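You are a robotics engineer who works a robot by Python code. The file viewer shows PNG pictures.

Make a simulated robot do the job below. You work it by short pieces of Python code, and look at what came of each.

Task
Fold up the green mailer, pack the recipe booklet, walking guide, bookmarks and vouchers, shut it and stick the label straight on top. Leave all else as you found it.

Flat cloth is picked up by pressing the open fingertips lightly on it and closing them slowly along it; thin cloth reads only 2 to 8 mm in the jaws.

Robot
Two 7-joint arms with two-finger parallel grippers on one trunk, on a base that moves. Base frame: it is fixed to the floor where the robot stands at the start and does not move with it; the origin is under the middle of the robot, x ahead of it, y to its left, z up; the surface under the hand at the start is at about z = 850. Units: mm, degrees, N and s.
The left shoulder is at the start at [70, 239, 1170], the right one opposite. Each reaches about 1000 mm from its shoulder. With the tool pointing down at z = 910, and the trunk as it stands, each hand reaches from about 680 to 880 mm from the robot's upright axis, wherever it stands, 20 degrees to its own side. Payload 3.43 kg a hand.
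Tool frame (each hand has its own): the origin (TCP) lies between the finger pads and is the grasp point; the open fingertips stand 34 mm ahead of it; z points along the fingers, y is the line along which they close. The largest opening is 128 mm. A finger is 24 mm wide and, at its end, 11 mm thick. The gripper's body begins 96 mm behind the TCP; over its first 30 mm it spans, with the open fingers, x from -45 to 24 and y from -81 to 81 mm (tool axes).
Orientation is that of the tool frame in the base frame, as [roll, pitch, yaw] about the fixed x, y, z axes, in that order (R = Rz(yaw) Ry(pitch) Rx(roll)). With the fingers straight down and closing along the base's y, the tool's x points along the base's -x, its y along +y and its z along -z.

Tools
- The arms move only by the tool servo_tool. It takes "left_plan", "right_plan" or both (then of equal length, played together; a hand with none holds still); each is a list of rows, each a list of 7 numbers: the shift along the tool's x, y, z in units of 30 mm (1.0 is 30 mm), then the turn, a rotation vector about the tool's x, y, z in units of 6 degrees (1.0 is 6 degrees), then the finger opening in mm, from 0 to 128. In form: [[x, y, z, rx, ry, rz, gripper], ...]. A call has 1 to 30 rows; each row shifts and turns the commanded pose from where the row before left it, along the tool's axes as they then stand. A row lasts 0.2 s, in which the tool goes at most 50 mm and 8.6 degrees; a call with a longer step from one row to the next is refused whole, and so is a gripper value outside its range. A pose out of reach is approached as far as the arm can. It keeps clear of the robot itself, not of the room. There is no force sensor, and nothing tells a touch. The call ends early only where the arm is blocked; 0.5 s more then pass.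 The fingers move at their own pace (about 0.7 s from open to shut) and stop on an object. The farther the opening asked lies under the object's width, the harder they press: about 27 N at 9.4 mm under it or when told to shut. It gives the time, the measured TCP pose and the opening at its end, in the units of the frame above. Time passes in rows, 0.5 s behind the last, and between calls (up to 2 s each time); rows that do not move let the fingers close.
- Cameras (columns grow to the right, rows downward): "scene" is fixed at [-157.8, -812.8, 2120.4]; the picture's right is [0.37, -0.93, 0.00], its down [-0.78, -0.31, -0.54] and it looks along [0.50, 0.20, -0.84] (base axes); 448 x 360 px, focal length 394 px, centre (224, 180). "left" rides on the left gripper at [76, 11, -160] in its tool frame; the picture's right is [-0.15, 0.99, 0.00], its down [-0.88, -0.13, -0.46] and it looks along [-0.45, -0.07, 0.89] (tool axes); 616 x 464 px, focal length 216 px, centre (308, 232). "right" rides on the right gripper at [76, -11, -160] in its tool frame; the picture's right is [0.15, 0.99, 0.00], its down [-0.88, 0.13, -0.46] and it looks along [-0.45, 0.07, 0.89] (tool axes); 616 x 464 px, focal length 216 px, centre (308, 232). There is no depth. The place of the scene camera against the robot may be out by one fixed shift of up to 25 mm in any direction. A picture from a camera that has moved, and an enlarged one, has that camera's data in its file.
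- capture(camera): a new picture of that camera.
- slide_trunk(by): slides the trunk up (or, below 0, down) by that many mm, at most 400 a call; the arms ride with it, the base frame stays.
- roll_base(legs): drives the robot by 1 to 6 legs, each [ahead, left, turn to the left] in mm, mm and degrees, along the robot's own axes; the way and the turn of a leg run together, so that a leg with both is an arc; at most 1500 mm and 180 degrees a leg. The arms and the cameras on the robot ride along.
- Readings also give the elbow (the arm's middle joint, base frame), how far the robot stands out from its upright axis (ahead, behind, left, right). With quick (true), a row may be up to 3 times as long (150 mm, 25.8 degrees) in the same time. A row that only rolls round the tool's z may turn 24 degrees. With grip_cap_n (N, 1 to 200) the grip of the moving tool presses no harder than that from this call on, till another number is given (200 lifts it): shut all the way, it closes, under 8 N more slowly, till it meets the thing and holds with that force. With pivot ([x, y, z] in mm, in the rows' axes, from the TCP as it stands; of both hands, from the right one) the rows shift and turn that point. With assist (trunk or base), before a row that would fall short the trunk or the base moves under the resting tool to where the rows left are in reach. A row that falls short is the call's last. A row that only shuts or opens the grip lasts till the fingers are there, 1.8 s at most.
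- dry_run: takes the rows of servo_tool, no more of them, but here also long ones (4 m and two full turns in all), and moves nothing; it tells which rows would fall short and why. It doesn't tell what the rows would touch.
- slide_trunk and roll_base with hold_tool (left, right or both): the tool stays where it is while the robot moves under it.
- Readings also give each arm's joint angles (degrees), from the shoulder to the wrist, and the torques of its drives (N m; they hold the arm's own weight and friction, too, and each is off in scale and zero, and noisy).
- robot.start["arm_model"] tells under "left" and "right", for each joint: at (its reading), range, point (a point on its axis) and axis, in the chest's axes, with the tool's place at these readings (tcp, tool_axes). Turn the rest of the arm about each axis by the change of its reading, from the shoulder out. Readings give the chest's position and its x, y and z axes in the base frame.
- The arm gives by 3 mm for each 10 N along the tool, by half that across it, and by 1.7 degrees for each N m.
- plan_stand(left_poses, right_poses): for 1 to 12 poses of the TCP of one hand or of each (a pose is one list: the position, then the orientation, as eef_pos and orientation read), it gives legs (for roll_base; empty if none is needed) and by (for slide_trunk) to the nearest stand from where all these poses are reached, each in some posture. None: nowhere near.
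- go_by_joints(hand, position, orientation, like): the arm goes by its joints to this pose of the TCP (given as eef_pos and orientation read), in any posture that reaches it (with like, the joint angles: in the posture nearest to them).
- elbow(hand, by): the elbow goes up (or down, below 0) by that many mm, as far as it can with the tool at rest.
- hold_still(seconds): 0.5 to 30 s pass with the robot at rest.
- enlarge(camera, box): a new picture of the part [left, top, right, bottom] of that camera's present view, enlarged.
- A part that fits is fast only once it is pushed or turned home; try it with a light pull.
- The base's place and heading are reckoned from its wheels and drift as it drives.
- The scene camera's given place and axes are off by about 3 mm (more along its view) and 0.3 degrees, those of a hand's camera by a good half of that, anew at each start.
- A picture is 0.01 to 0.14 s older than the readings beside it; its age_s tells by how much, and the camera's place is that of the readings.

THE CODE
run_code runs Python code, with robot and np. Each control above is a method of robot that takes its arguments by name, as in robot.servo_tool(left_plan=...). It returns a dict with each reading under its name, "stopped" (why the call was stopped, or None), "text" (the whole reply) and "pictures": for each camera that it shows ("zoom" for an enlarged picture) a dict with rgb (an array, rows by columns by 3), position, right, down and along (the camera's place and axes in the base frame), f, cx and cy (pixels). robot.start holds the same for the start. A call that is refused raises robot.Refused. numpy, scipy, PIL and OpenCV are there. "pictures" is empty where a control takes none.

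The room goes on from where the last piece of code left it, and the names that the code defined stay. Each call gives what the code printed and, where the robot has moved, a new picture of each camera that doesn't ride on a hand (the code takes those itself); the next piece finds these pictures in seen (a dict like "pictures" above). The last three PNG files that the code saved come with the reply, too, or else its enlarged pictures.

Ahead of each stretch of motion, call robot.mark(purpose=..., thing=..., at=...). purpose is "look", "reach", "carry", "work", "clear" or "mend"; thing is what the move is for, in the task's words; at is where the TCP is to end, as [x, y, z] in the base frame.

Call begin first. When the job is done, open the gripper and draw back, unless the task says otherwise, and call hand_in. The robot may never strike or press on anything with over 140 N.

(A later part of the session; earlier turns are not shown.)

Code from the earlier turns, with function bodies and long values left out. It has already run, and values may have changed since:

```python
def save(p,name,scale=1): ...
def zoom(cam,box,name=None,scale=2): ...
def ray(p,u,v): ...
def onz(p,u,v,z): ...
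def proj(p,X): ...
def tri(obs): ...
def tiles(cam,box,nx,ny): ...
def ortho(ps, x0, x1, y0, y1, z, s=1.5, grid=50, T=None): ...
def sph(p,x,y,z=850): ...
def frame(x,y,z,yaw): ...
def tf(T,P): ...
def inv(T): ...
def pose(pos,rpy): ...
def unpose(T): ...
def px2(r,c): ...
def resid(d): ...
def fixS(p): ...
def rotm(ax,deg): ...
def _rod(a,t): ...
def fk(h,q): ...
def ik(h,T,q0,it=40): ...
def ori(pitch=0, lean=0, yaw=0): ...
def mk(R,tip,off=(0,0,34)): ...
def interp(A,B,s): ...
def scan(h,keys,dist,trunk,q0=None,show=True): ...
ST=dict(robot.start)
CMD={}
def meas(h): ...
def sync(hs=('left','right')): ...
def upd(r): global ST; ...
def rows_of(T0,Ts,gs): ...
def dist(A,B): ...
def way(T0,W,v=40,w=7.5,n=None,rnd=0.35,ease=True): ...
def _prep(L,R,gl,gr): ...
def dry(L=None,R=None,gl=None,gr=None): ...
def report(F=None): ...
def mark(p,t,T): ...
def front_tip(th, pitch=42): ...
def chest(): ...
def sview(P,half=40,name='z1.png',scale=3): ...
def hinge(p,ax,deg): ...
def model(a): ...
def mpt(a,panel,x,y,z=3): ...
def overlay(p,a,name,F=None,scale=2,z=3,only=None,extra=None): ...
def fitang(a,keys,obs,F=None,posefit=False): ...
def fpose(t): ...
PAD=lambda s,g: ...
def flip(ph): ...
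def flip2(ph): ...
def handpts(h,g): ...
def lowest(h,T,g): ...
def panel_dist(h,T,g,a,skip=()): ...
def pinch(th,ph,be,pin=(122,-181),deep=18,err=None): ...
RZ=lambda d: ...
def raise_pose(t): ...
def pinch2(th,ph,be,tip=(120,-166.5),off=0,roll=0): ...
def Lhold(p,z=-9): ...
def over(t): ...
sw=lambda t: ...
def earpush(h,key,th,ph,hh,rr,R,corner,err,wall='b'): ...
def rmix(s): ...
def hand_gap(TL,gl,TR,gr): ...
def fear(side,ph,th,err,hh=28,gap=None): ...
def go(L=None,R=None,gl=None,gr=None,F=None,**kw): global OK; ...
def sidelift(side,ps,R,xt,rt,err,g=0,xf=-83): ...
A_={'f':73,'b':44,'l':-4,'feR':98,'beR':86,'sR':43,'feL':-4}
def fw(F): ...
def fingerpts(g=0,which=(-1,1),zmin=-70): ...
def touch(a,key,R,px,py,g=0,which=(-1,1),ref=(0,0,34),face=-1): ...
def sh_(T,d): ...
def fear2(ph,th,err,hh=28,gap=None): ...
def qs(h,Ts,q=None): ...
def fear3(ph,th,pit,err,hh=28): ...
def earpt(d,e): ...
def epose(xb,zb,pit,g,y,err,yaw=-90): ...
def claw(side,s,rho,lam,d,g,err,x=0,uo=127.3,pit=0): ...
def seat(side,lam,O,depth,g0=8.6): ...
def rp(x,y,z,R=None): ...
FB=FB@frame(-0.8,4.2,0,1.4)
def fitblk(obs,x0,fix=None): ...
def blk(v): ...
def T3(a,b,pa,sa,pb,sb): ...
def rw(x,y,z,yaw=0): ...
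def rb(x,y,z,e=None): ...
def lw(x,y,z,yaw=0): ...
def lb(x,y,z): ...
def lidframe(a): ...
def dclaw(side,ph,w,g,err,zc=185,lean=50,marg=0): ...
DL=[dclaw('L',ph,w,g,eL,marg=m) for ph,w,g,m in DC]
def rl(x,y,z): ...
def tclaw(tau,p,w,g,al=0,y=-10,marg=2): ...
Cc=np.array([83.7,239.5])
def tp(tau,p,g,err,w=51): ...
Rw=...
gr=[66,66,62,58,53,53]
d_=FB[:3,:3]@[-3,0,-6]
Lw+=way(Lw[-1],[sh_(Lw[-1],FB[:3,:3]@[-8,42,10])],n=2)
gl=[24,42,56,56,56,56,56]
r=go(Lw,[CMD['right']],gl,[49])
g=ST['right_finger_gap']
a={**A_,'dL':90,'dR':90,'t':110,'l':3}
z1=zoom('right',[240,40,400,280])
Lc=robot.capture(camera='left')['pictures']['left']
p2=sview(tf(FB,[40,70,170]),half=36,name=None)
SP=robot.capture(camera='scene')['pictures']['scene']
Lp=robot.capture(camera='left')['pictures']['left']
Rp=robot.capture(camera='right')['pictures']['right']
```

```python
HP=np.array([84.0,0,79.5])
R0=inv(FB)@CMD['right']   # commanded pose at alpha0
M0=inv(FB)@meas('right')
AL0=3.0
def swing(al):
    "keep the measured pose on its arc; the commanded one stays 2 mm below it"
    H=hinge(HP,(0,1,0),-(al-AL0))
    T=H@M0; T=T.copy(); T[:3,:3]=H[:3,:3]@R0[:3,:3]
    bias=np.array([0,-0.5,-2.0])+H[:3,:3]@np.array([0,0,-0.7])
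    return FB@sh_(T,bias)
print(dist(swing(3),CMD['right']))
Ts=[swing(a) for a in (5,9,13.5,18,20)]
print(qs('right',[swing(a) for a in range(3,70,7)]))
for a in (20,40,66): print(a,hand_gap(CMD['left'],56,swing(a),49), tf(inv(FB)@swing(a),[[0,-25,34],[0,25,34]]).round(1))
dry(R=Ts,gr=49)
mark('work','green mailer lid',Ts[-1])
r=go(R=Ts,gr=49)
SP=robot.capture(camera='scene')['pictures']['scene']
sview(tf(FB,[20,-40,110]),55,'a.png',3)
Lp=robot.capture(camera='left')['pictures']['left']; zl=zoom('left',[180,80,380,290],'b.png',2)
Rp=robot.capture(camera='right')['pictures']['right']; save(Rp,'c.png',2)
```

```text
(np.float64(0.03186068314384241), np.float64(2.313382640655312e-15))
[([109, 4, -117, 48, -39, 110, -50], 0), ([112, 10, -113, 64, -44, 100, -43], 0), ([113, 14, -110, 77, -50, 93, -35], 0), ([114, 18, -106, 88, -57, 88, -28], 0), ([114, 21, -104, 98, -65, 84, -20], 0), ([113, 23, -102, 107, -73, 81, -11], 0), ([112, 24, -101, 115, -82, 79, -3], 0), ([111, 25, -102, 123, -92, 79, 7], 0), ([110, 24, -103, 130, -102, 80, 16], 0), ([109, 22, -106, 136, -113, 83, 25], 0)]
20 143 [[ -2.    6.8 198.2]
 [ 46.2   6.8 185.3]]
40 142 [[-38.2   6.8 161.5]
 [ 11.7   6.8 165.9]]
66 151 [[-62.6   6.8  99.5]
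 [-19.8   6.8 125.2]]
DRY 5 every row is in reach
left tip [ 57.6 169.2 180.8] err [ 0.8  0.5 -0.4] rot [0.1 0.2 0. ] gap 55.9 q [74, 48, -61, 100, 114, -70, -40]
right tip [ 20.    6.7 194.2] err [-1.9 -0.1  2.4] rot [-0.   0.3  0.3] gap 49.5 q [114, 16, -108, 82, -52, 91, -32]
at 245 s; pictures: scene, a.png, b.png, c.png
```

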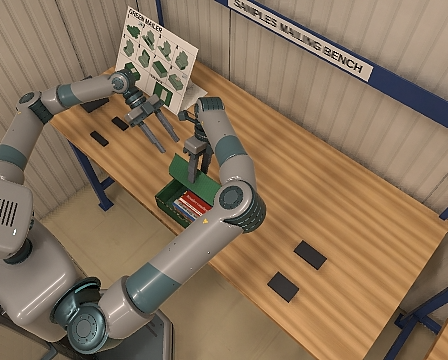

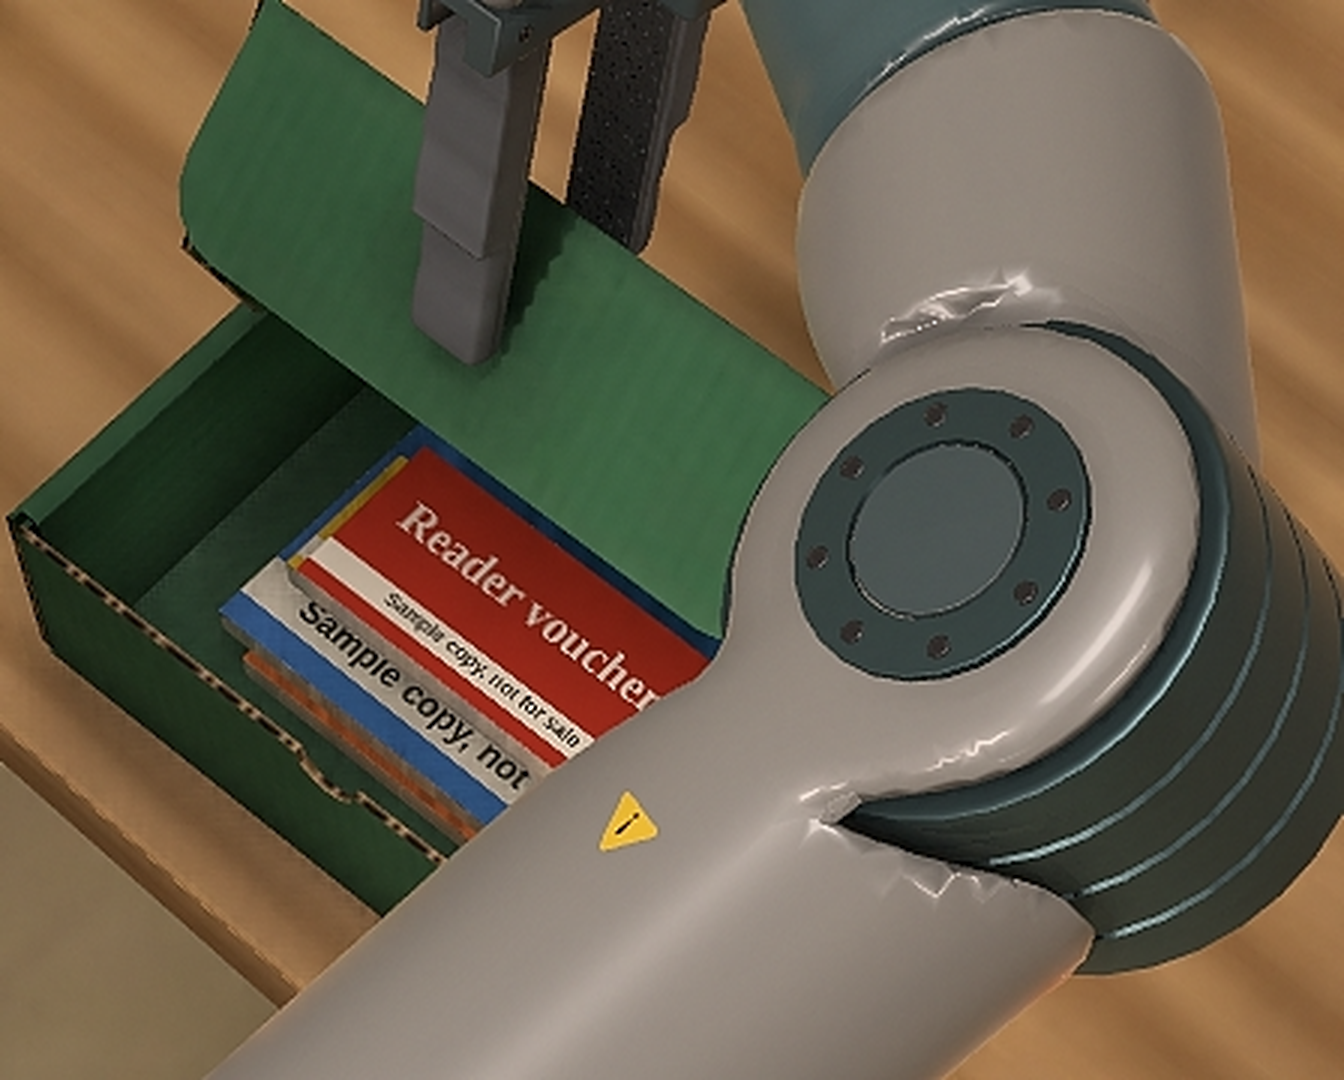

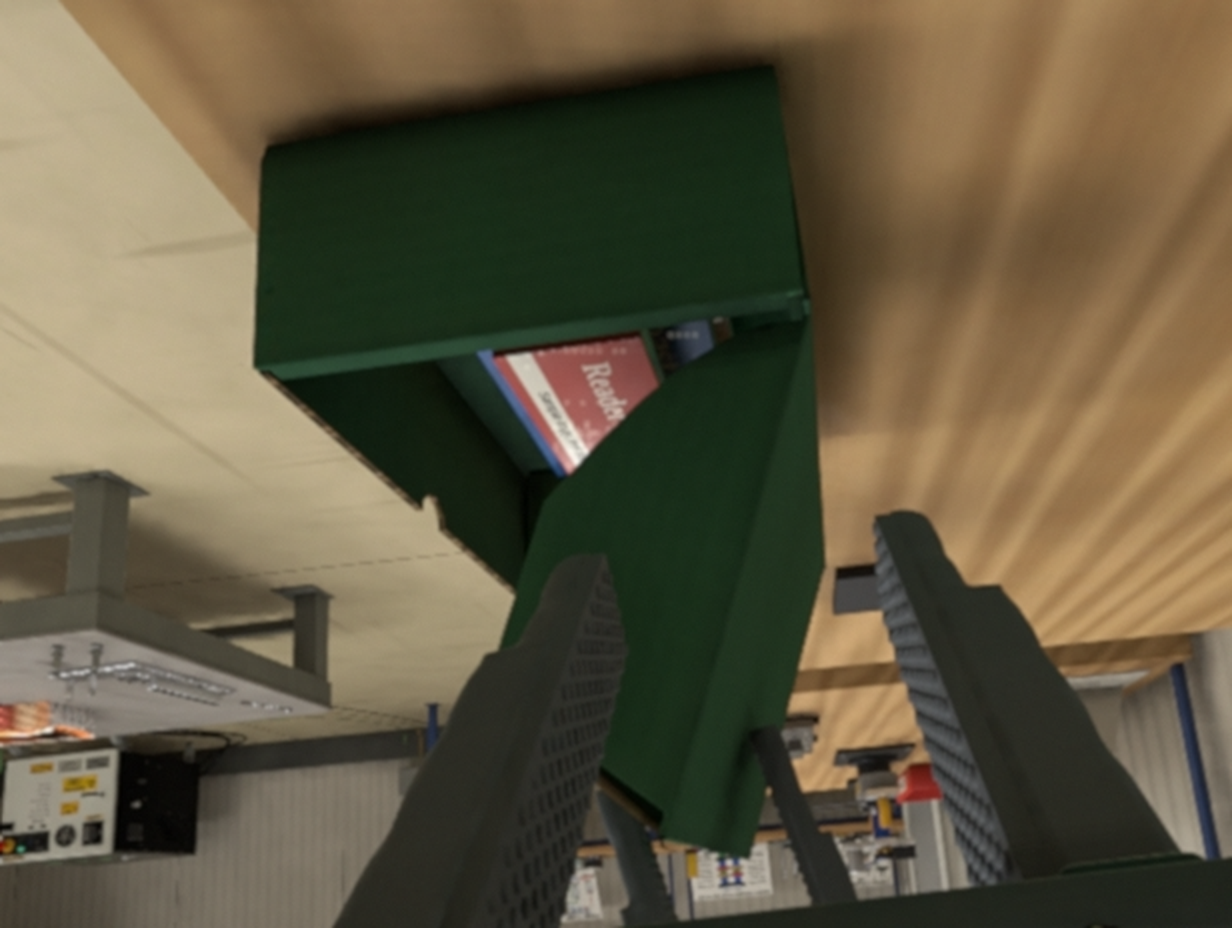

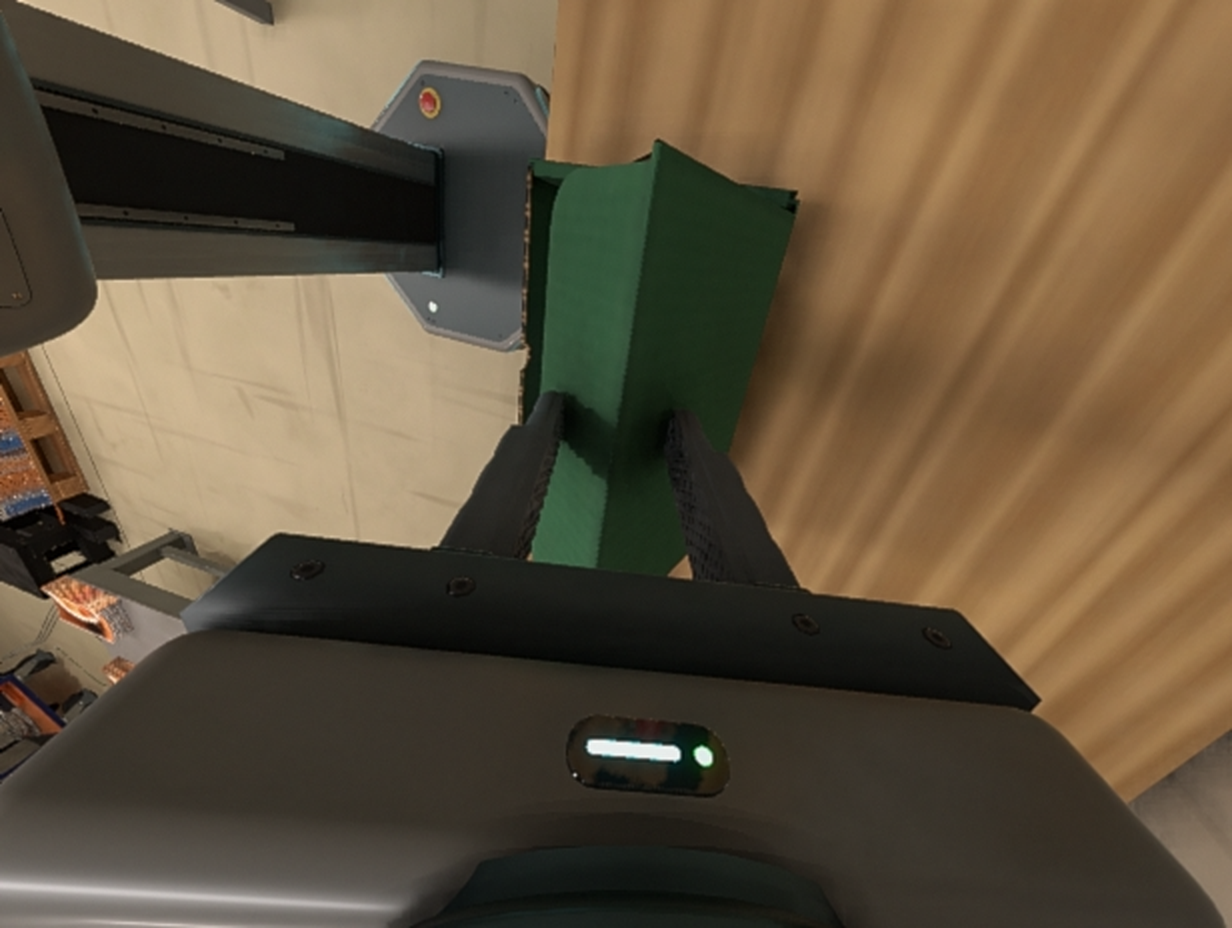

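```python
Ts=[swing(a) for a in (22,26,30,34,38,42,45)]
mark('work','green mailer lid',Ts[-1])
r=go(R=Ts,gr=49)
SP=robot.capture(camera='scene')['pictures']['scene']
zs=sview(tf(FB,[0,-20,90]),55,'a.png',3)
Lp=robot.capture(camera='left')['pictures']['left']; zl=zoom('left',[180,80,380,290],'b.png',2)
Rp=robot.capture(camera='right')['pictures']['right']; save(Rp,'c.png',2)
```

```text
left tip [ 57.8 169.7 180.7] err [ 1.   1.  -0.5] rot [0.1 0.2 0. ] gap 55.9 q [74, 48, -61, 100, 114, -70, -40]
right tip [-20.1   6.6 157.7] err [ 0.4 -0.4  2.8] rot [0.3 0.1 0.2] gap 49.8 q [122, 22, -113, 116, -77, 68, -4]
at 247 s; pictures: scene, a.png, b.png, c.png
```

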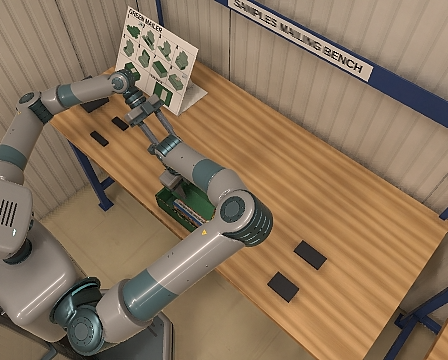

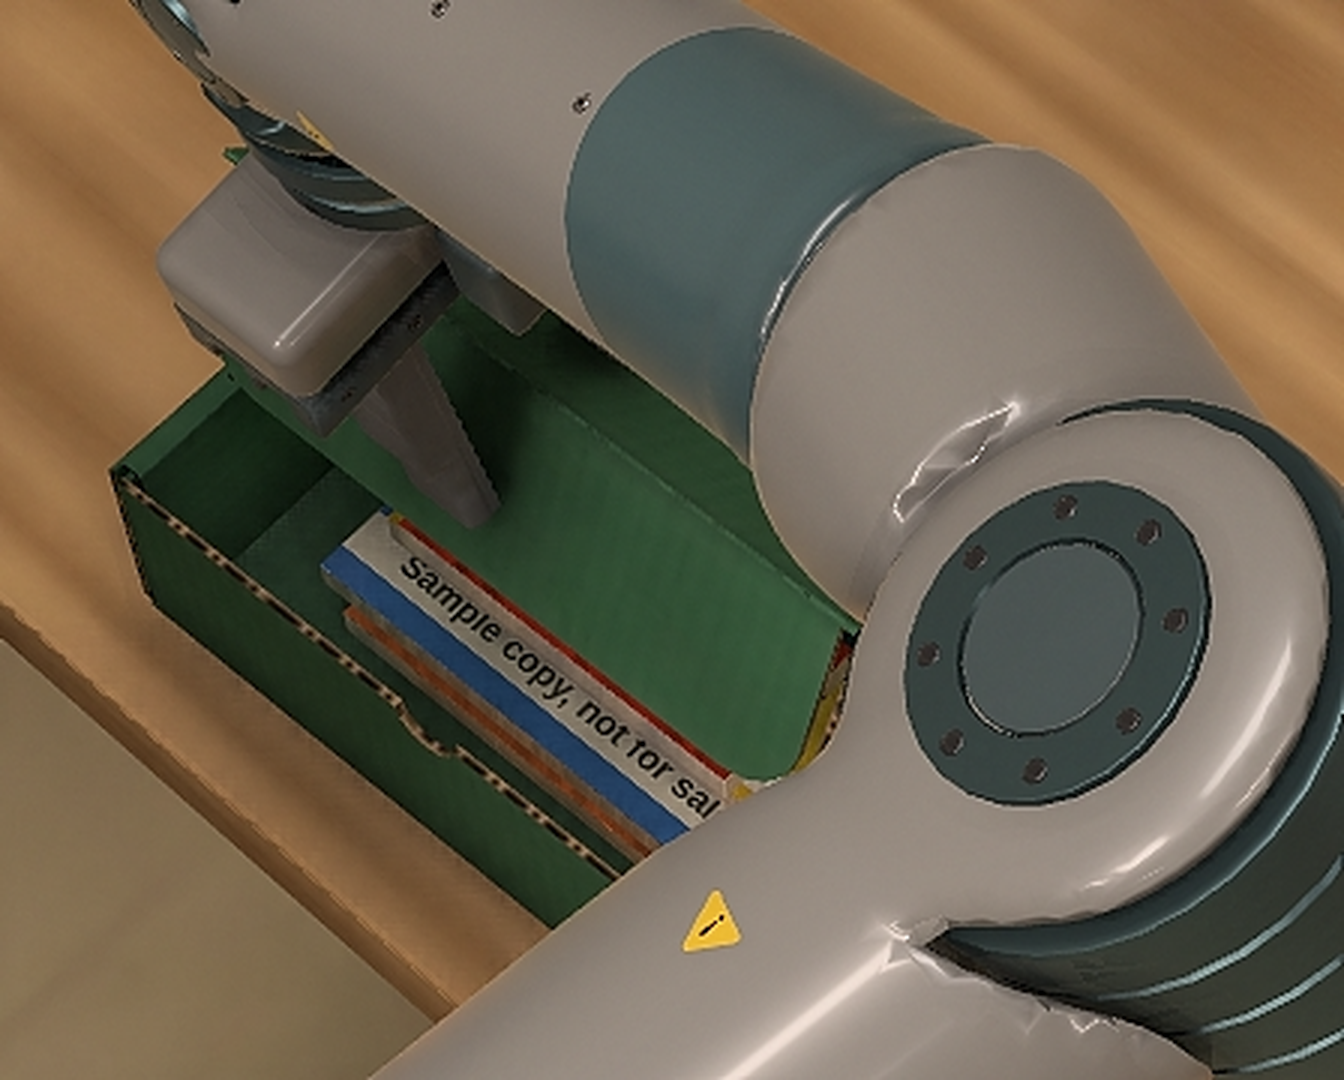

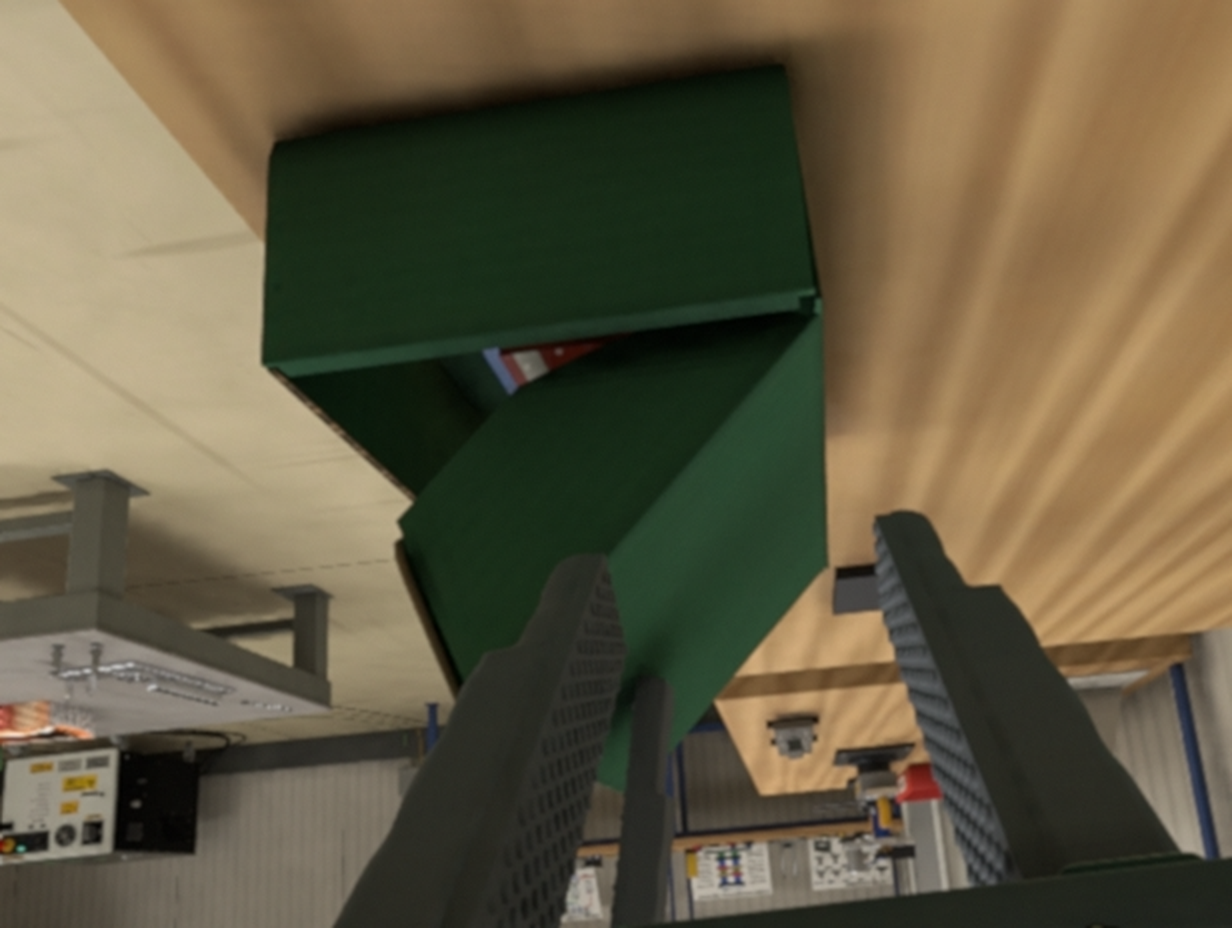

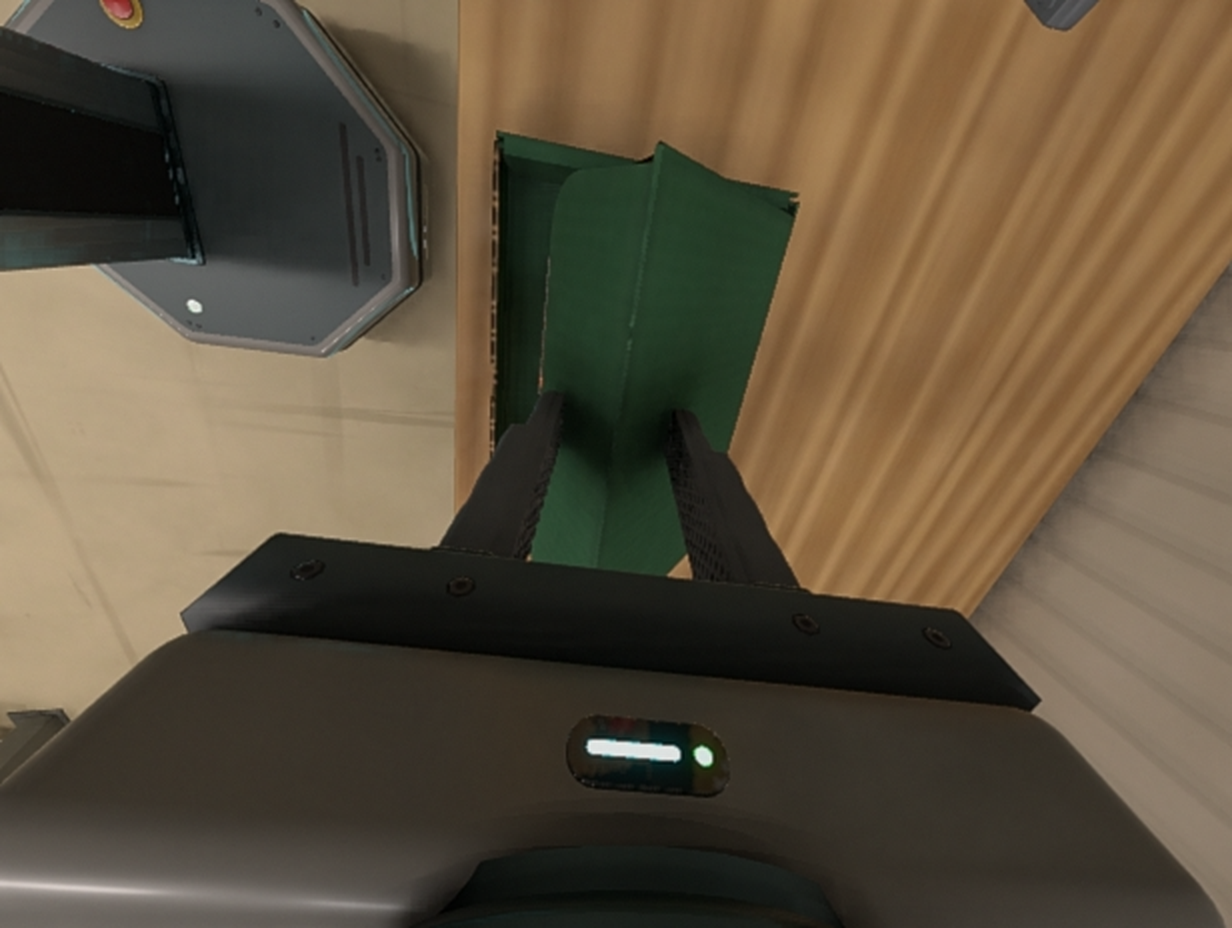

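```python
a=dict(A_,l=46,t=110,dL=105,dR=105)
z2=sview(tf(FB,[-20,-95,120]),22,None)
overlay(z2,a,'a.png',scale=2.5,only=['l','t','dR','f','stR'])
overlay(zl,a,'b.png',scale=2,only=['l','t','dL','f','stL','sL'])
zr=zoom('right',[220,50,420,250]); overlay(zr,a,'c.png',scale=2,only=['l','t','f','stL'])
```

```text
at 247 s; pictures: a.png, b.png, c.png
```

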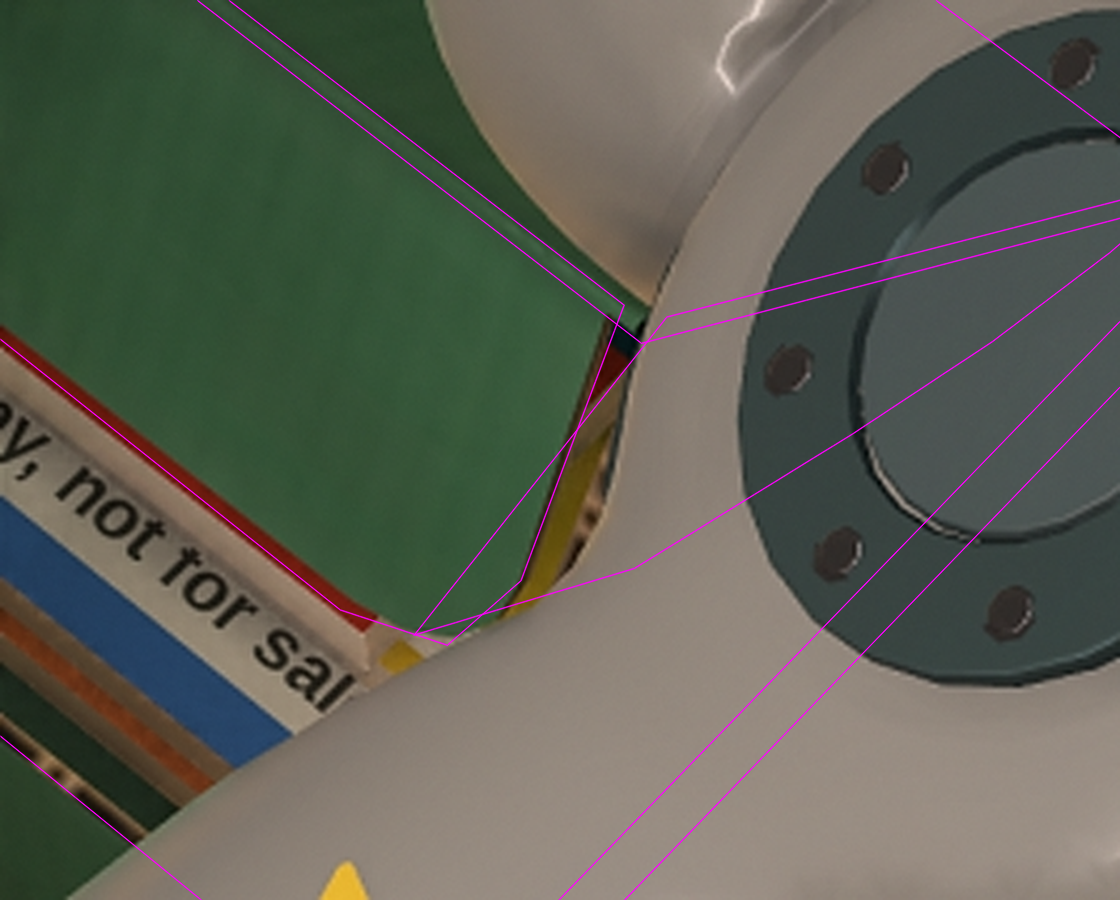

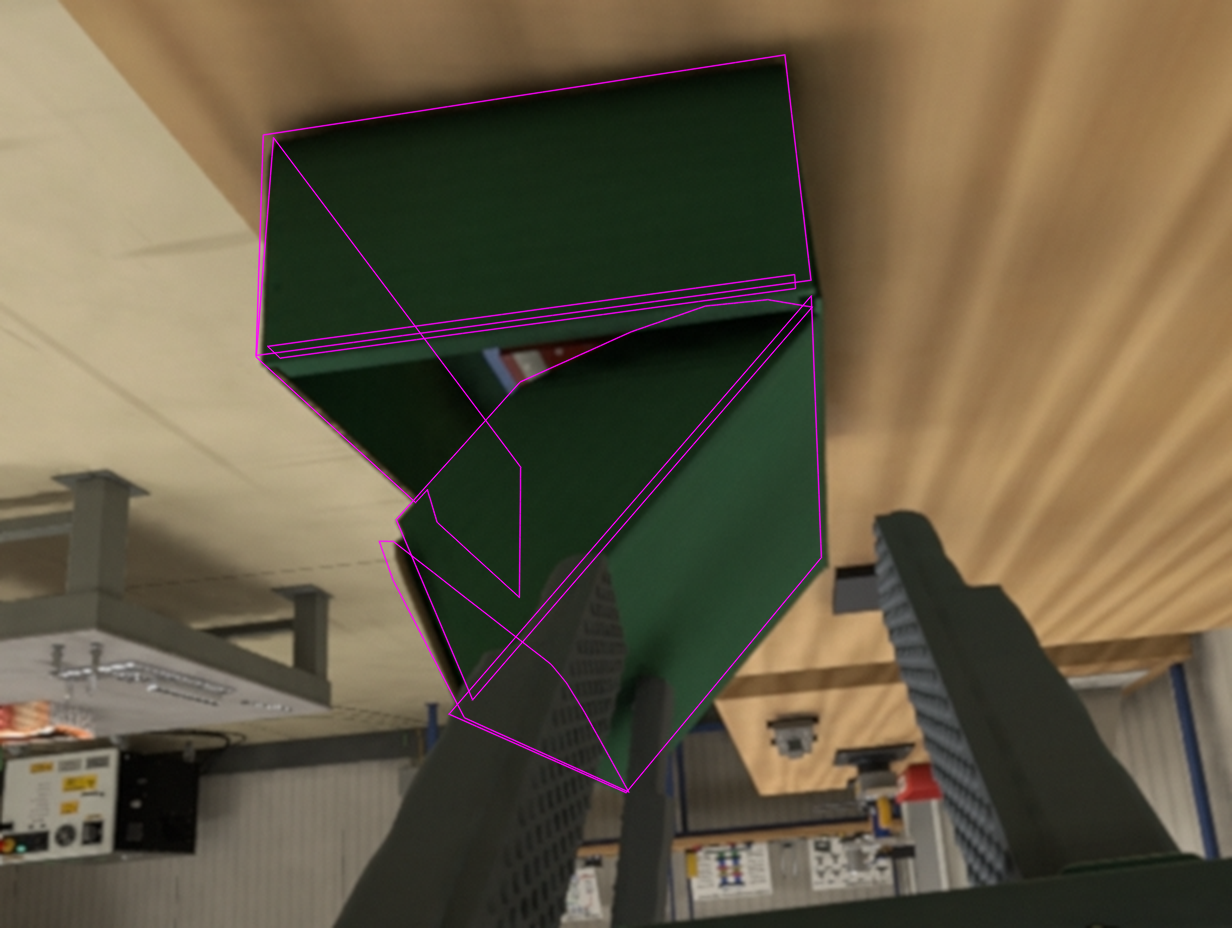

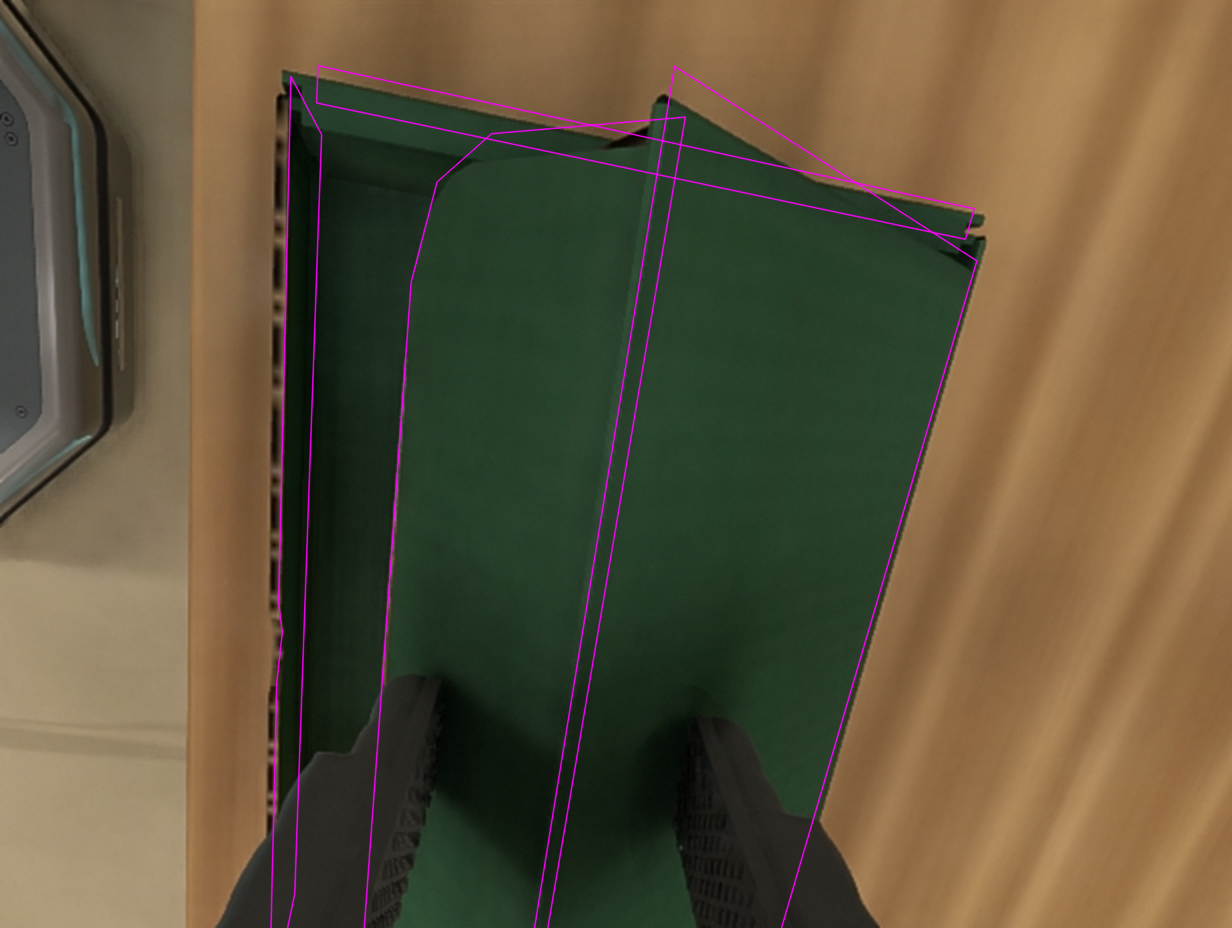

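```python
ex=[]
for d in (70,80,90,100):
    M,poly=model(dict(a,dR=d))['dR']
    ex.append(tf(FB@M,[(313,-115.5,1.5),(288,-184.5,1.5)]))
    print(d,(proj(z2,ex[-1])*2.5).round())
overlay(z2,a,'a.png',scale=2.5,only=['l'],extra=ex)
save(z2,'b.png',2.5)
print(ST['right_joint torques'] if 'right_joint torques' in ST else [k for k in ST])
```

```text
70 [[674. 326.]
 [671. 826.]]
80 [[674. 326.]
 [591. 791.]]
90 [[674. 326.]
 [517. 741.]]
100 [[674. 326.]
 [451. 679.]]
[15.63, 0.28, 8.82, -2.47, -0.95, 0.15, -0.1]
at 247 s; pictures: a.png, b.png
```

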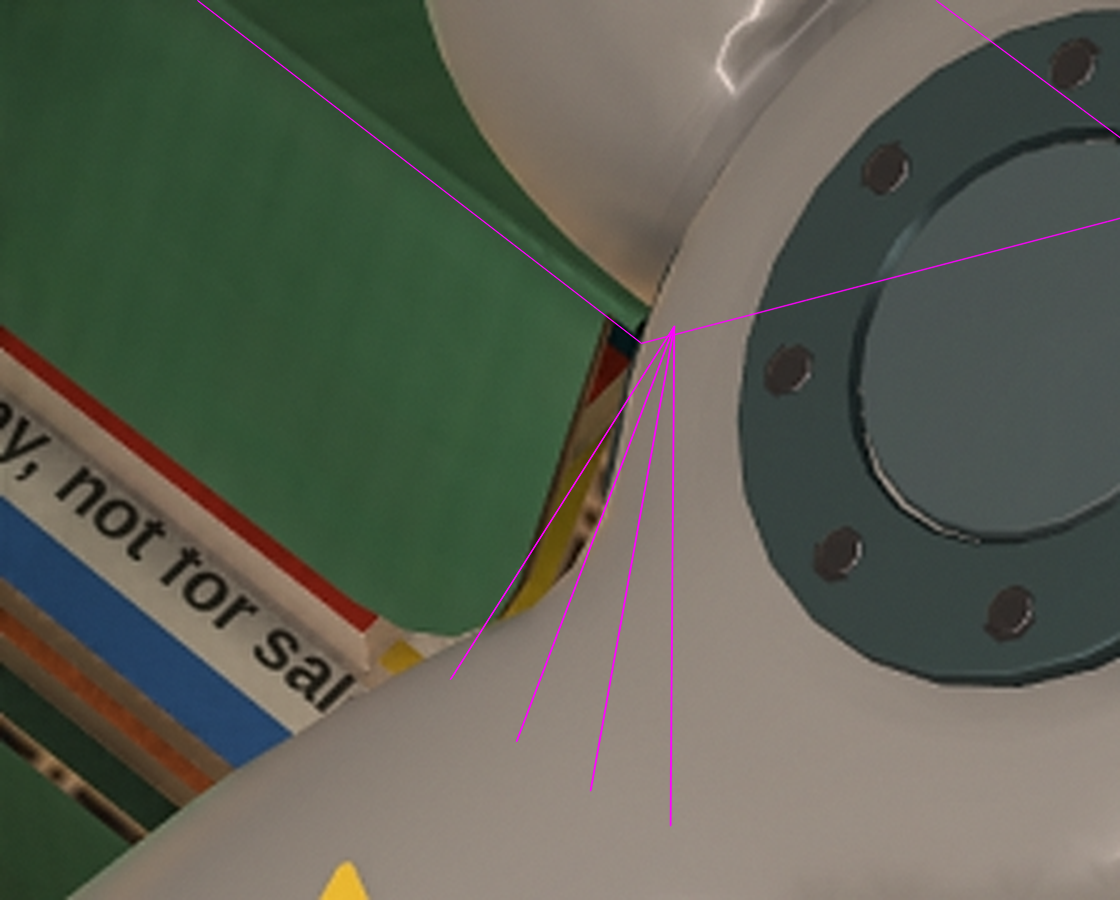

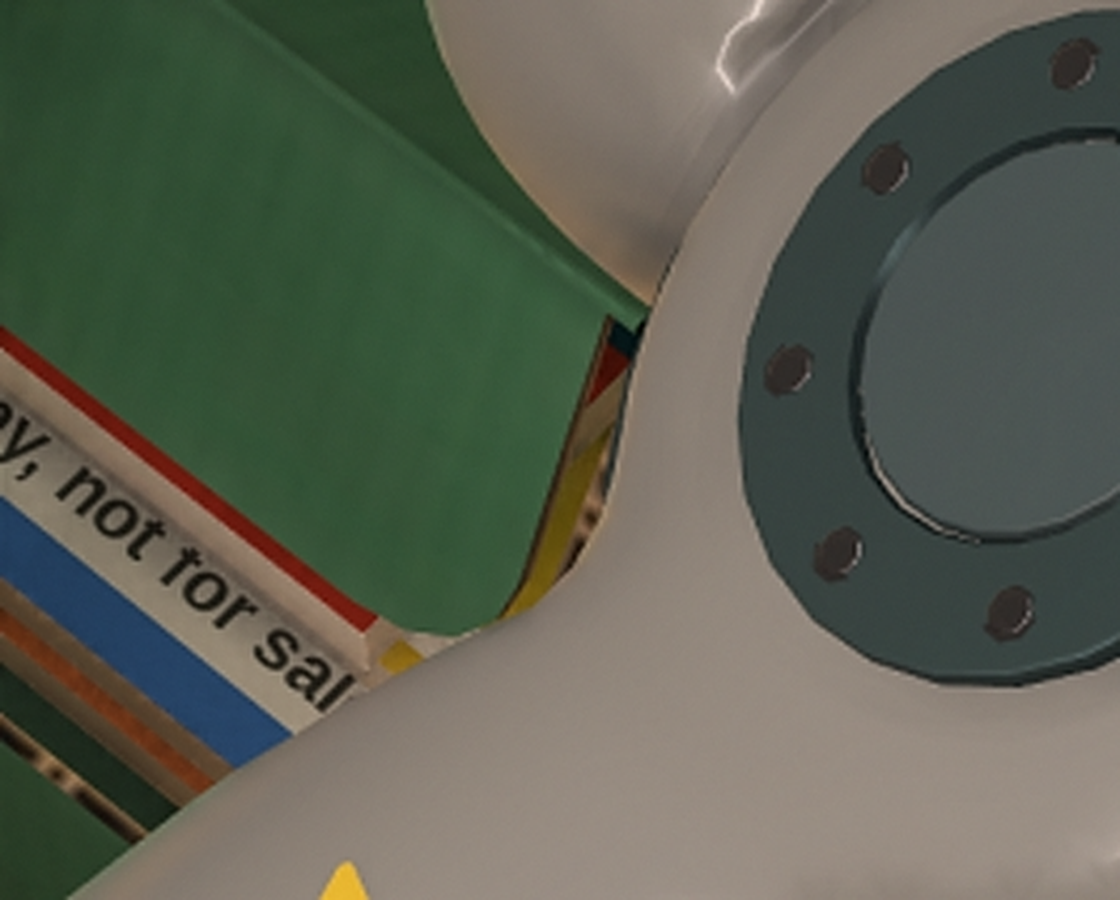

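```python
Ts=[swing(a) for a in (47.5,52,57,62,66,69,70)]
print(qs('right',Ts)[-2:]); print(lowest('right',Ts[-1],49)); print(hand_gap(CMD['left'],56,Ts[-1],49))
print(tf(inv(FB)@Ts[-1],[[0,-34,34],[0,-25,34],[0,25,34]]).round(1))
d=dry(R=Ts,gr=49)
if 'every row' in d['text']:
    mark('work','green mailer lid',Ts[-1])
    r=go(R=Ts,gr=49)
    SP=robot.capture(camera='scene')['pictures']['scene']
    zs=sview(tf(FB,[0,-20,90]),55,'a.png',3)
    zl=zoom('left',[180,80,380,290],'b.png',2)
    zr=zoom('right',[200,20,440,280],'c.png',2)
```

```text
[([108, 21, -108, 138, -118, 85, 29], 0), ([108, 20, -109, 138, -120, 85, 31], 0)]
{'fing': 84, 'body': 170, 'cam': 239, 'wrist': 254}
155
[[-71.2   6.8  84. ]
 [-63.8   6.8  89.2]
 [-22.8   6.8 117.9]]
DRY 7 every row is in reach
left tip [ 57.5 169.2 180.8] err [ 0.7  0.5 -0.4] rot [0.1 0.2 0. ] gap 55.9 q [74, 48, -61, 100, 114, -70, -40]
right tip [-43.9   6.4 104.1] err [-0.4 -0.4  0.7] rot [ 0.   0.3 -0.1] gap 49.7 q [121, 14, -122, 139, -119, 72, 39]
at 249 s; pictures: scene, a.png, b.png, c.png
```

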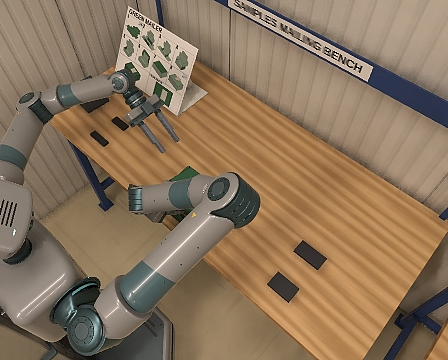

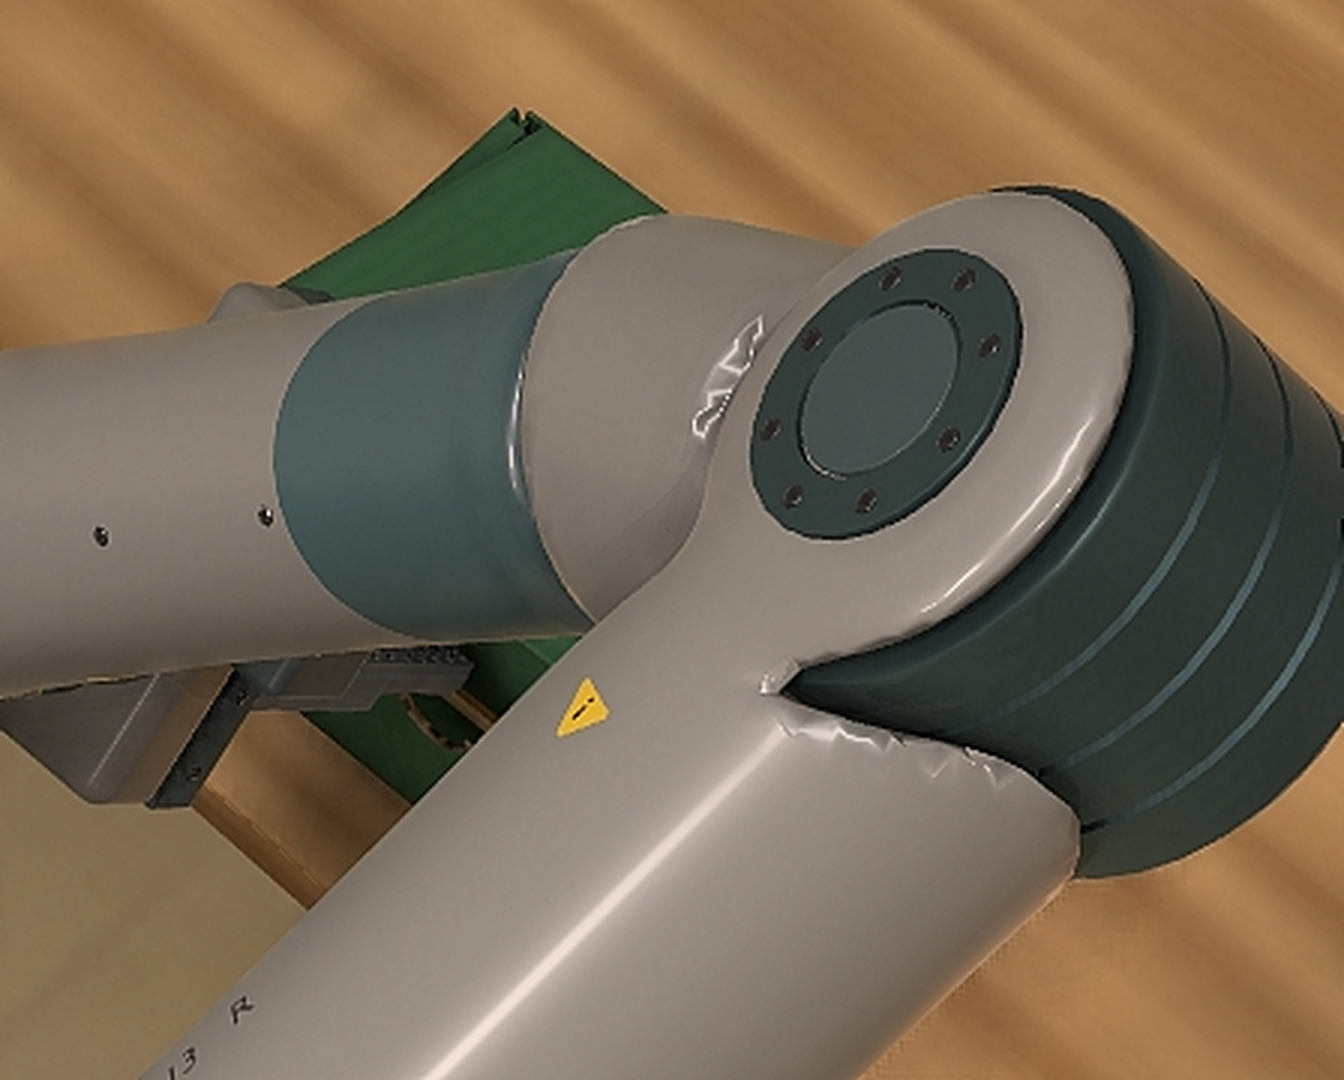

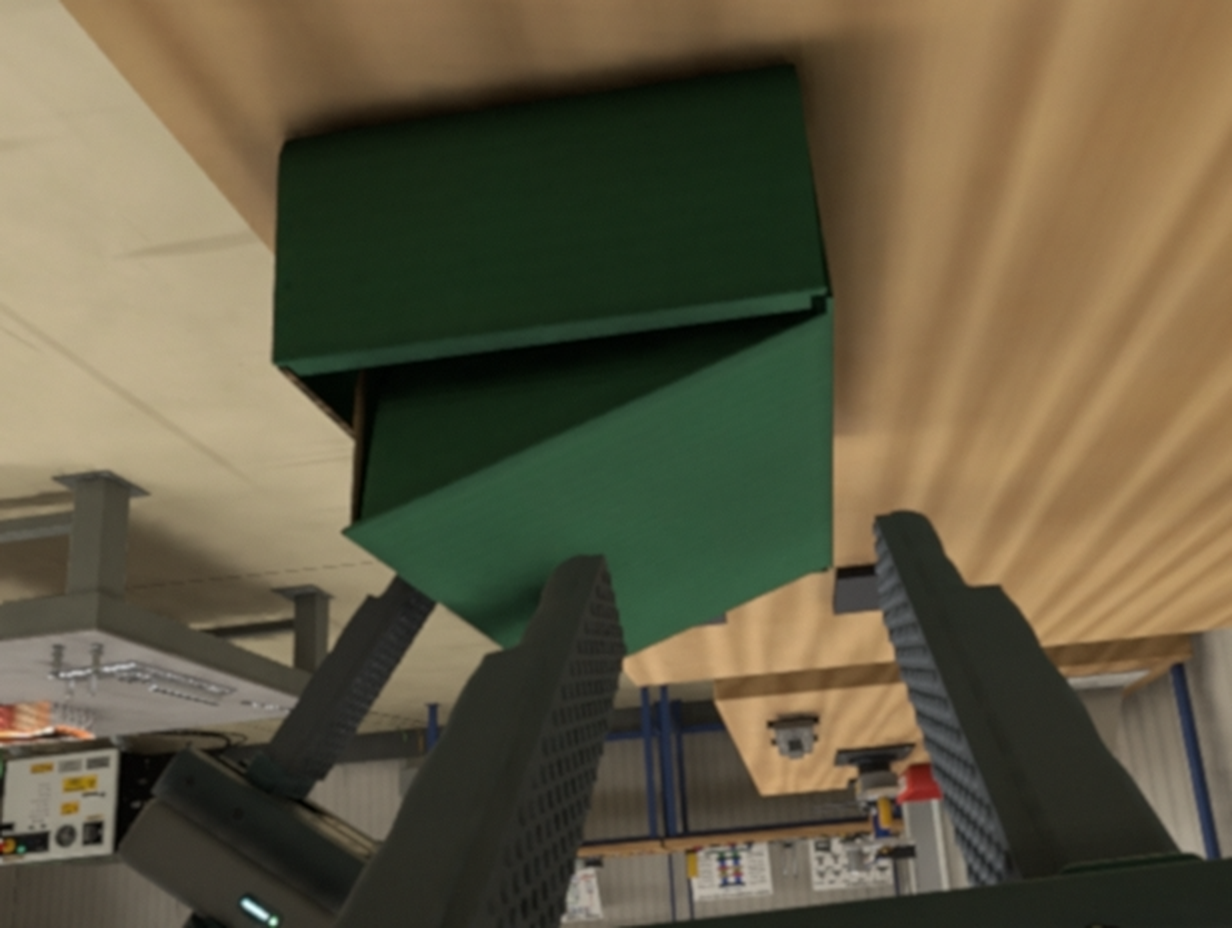

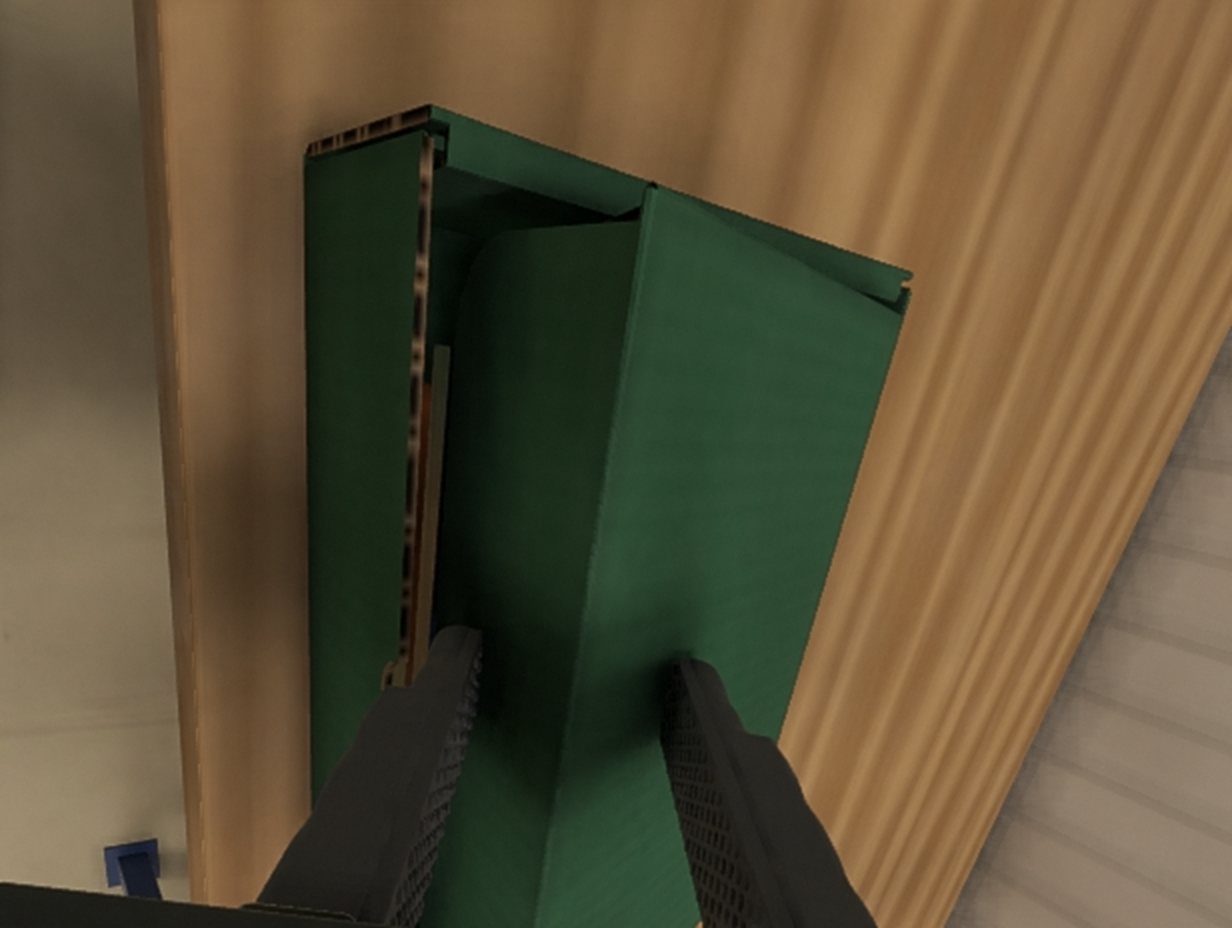

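```python
a=dict(A_,l=72,t=111,dL=105,dR=93)
obs=[(zl,2,284,143,'sL',-83,126,0),(zl,2,795,66,'sL',83,126,0),(zl,2,273,364,'sL',-83,204,0),(zl,2,829,290,'sL',83,204,0),(zl,2,342,532,'l',321,116.5,0),
     (zr,2,306,153,'sL',-83,126,0),(zr,2,430,104,'sL',-83,204,0),(zr,2,912,273,'sL',83,204,0),(zr,2,653,184,'l',321,116.5,0),(zl,2,830,568,'l',160,-115.5,0)]
v=fitang(a,['l'],obs,posefit=True)
F2=FB@frame(v[1],v[2],0,v[3]); a['l']=v[0]
overlay(zl,a,'a.png',F=F2,only=['l','t','f','sL'],z=0); overlay(zr,a,'b.png',F=F2,only=['l','t','f','sL'],z=0)
print(tf(inv(F2)@meas('right'),[[0,-34,34],[0,-25,34],[0,25,34]]).round(1), fw(F2))
print(tf(model(a)['l'][0],[[160,0,0],[276,0,0],[320,0,0]]).round(1),tf(model(a)['t'][0],[[392,0,0]]).round(1))
```

```text
fit {'l': 72.5, 'x': 3.1, 'y': -5.1, 'yaw': -0.2} res mm [-2.2 -2.   0.8 -2.3 -0.6 -2.3 -1.3 -2.1 -1.5  0.1  0.5  0.4  1.1  2.7
 -1.1  3.4  0.4  0.7  0.2 -2.1]
[[-75.   11.2  84.8]
 [-67.6  11.2  89.9]
 [-26.5  11.3 118.4]] (array([ 62.4, -60.8]), np.float64(1.2))
[[ 84.5   0.   80.9]
 [-25.1   0.  118.7]
 [-66.7   0.  133. ]] [[-66.2   0.   59.6]]
at 249 s; pictures: a.png, b.png
```

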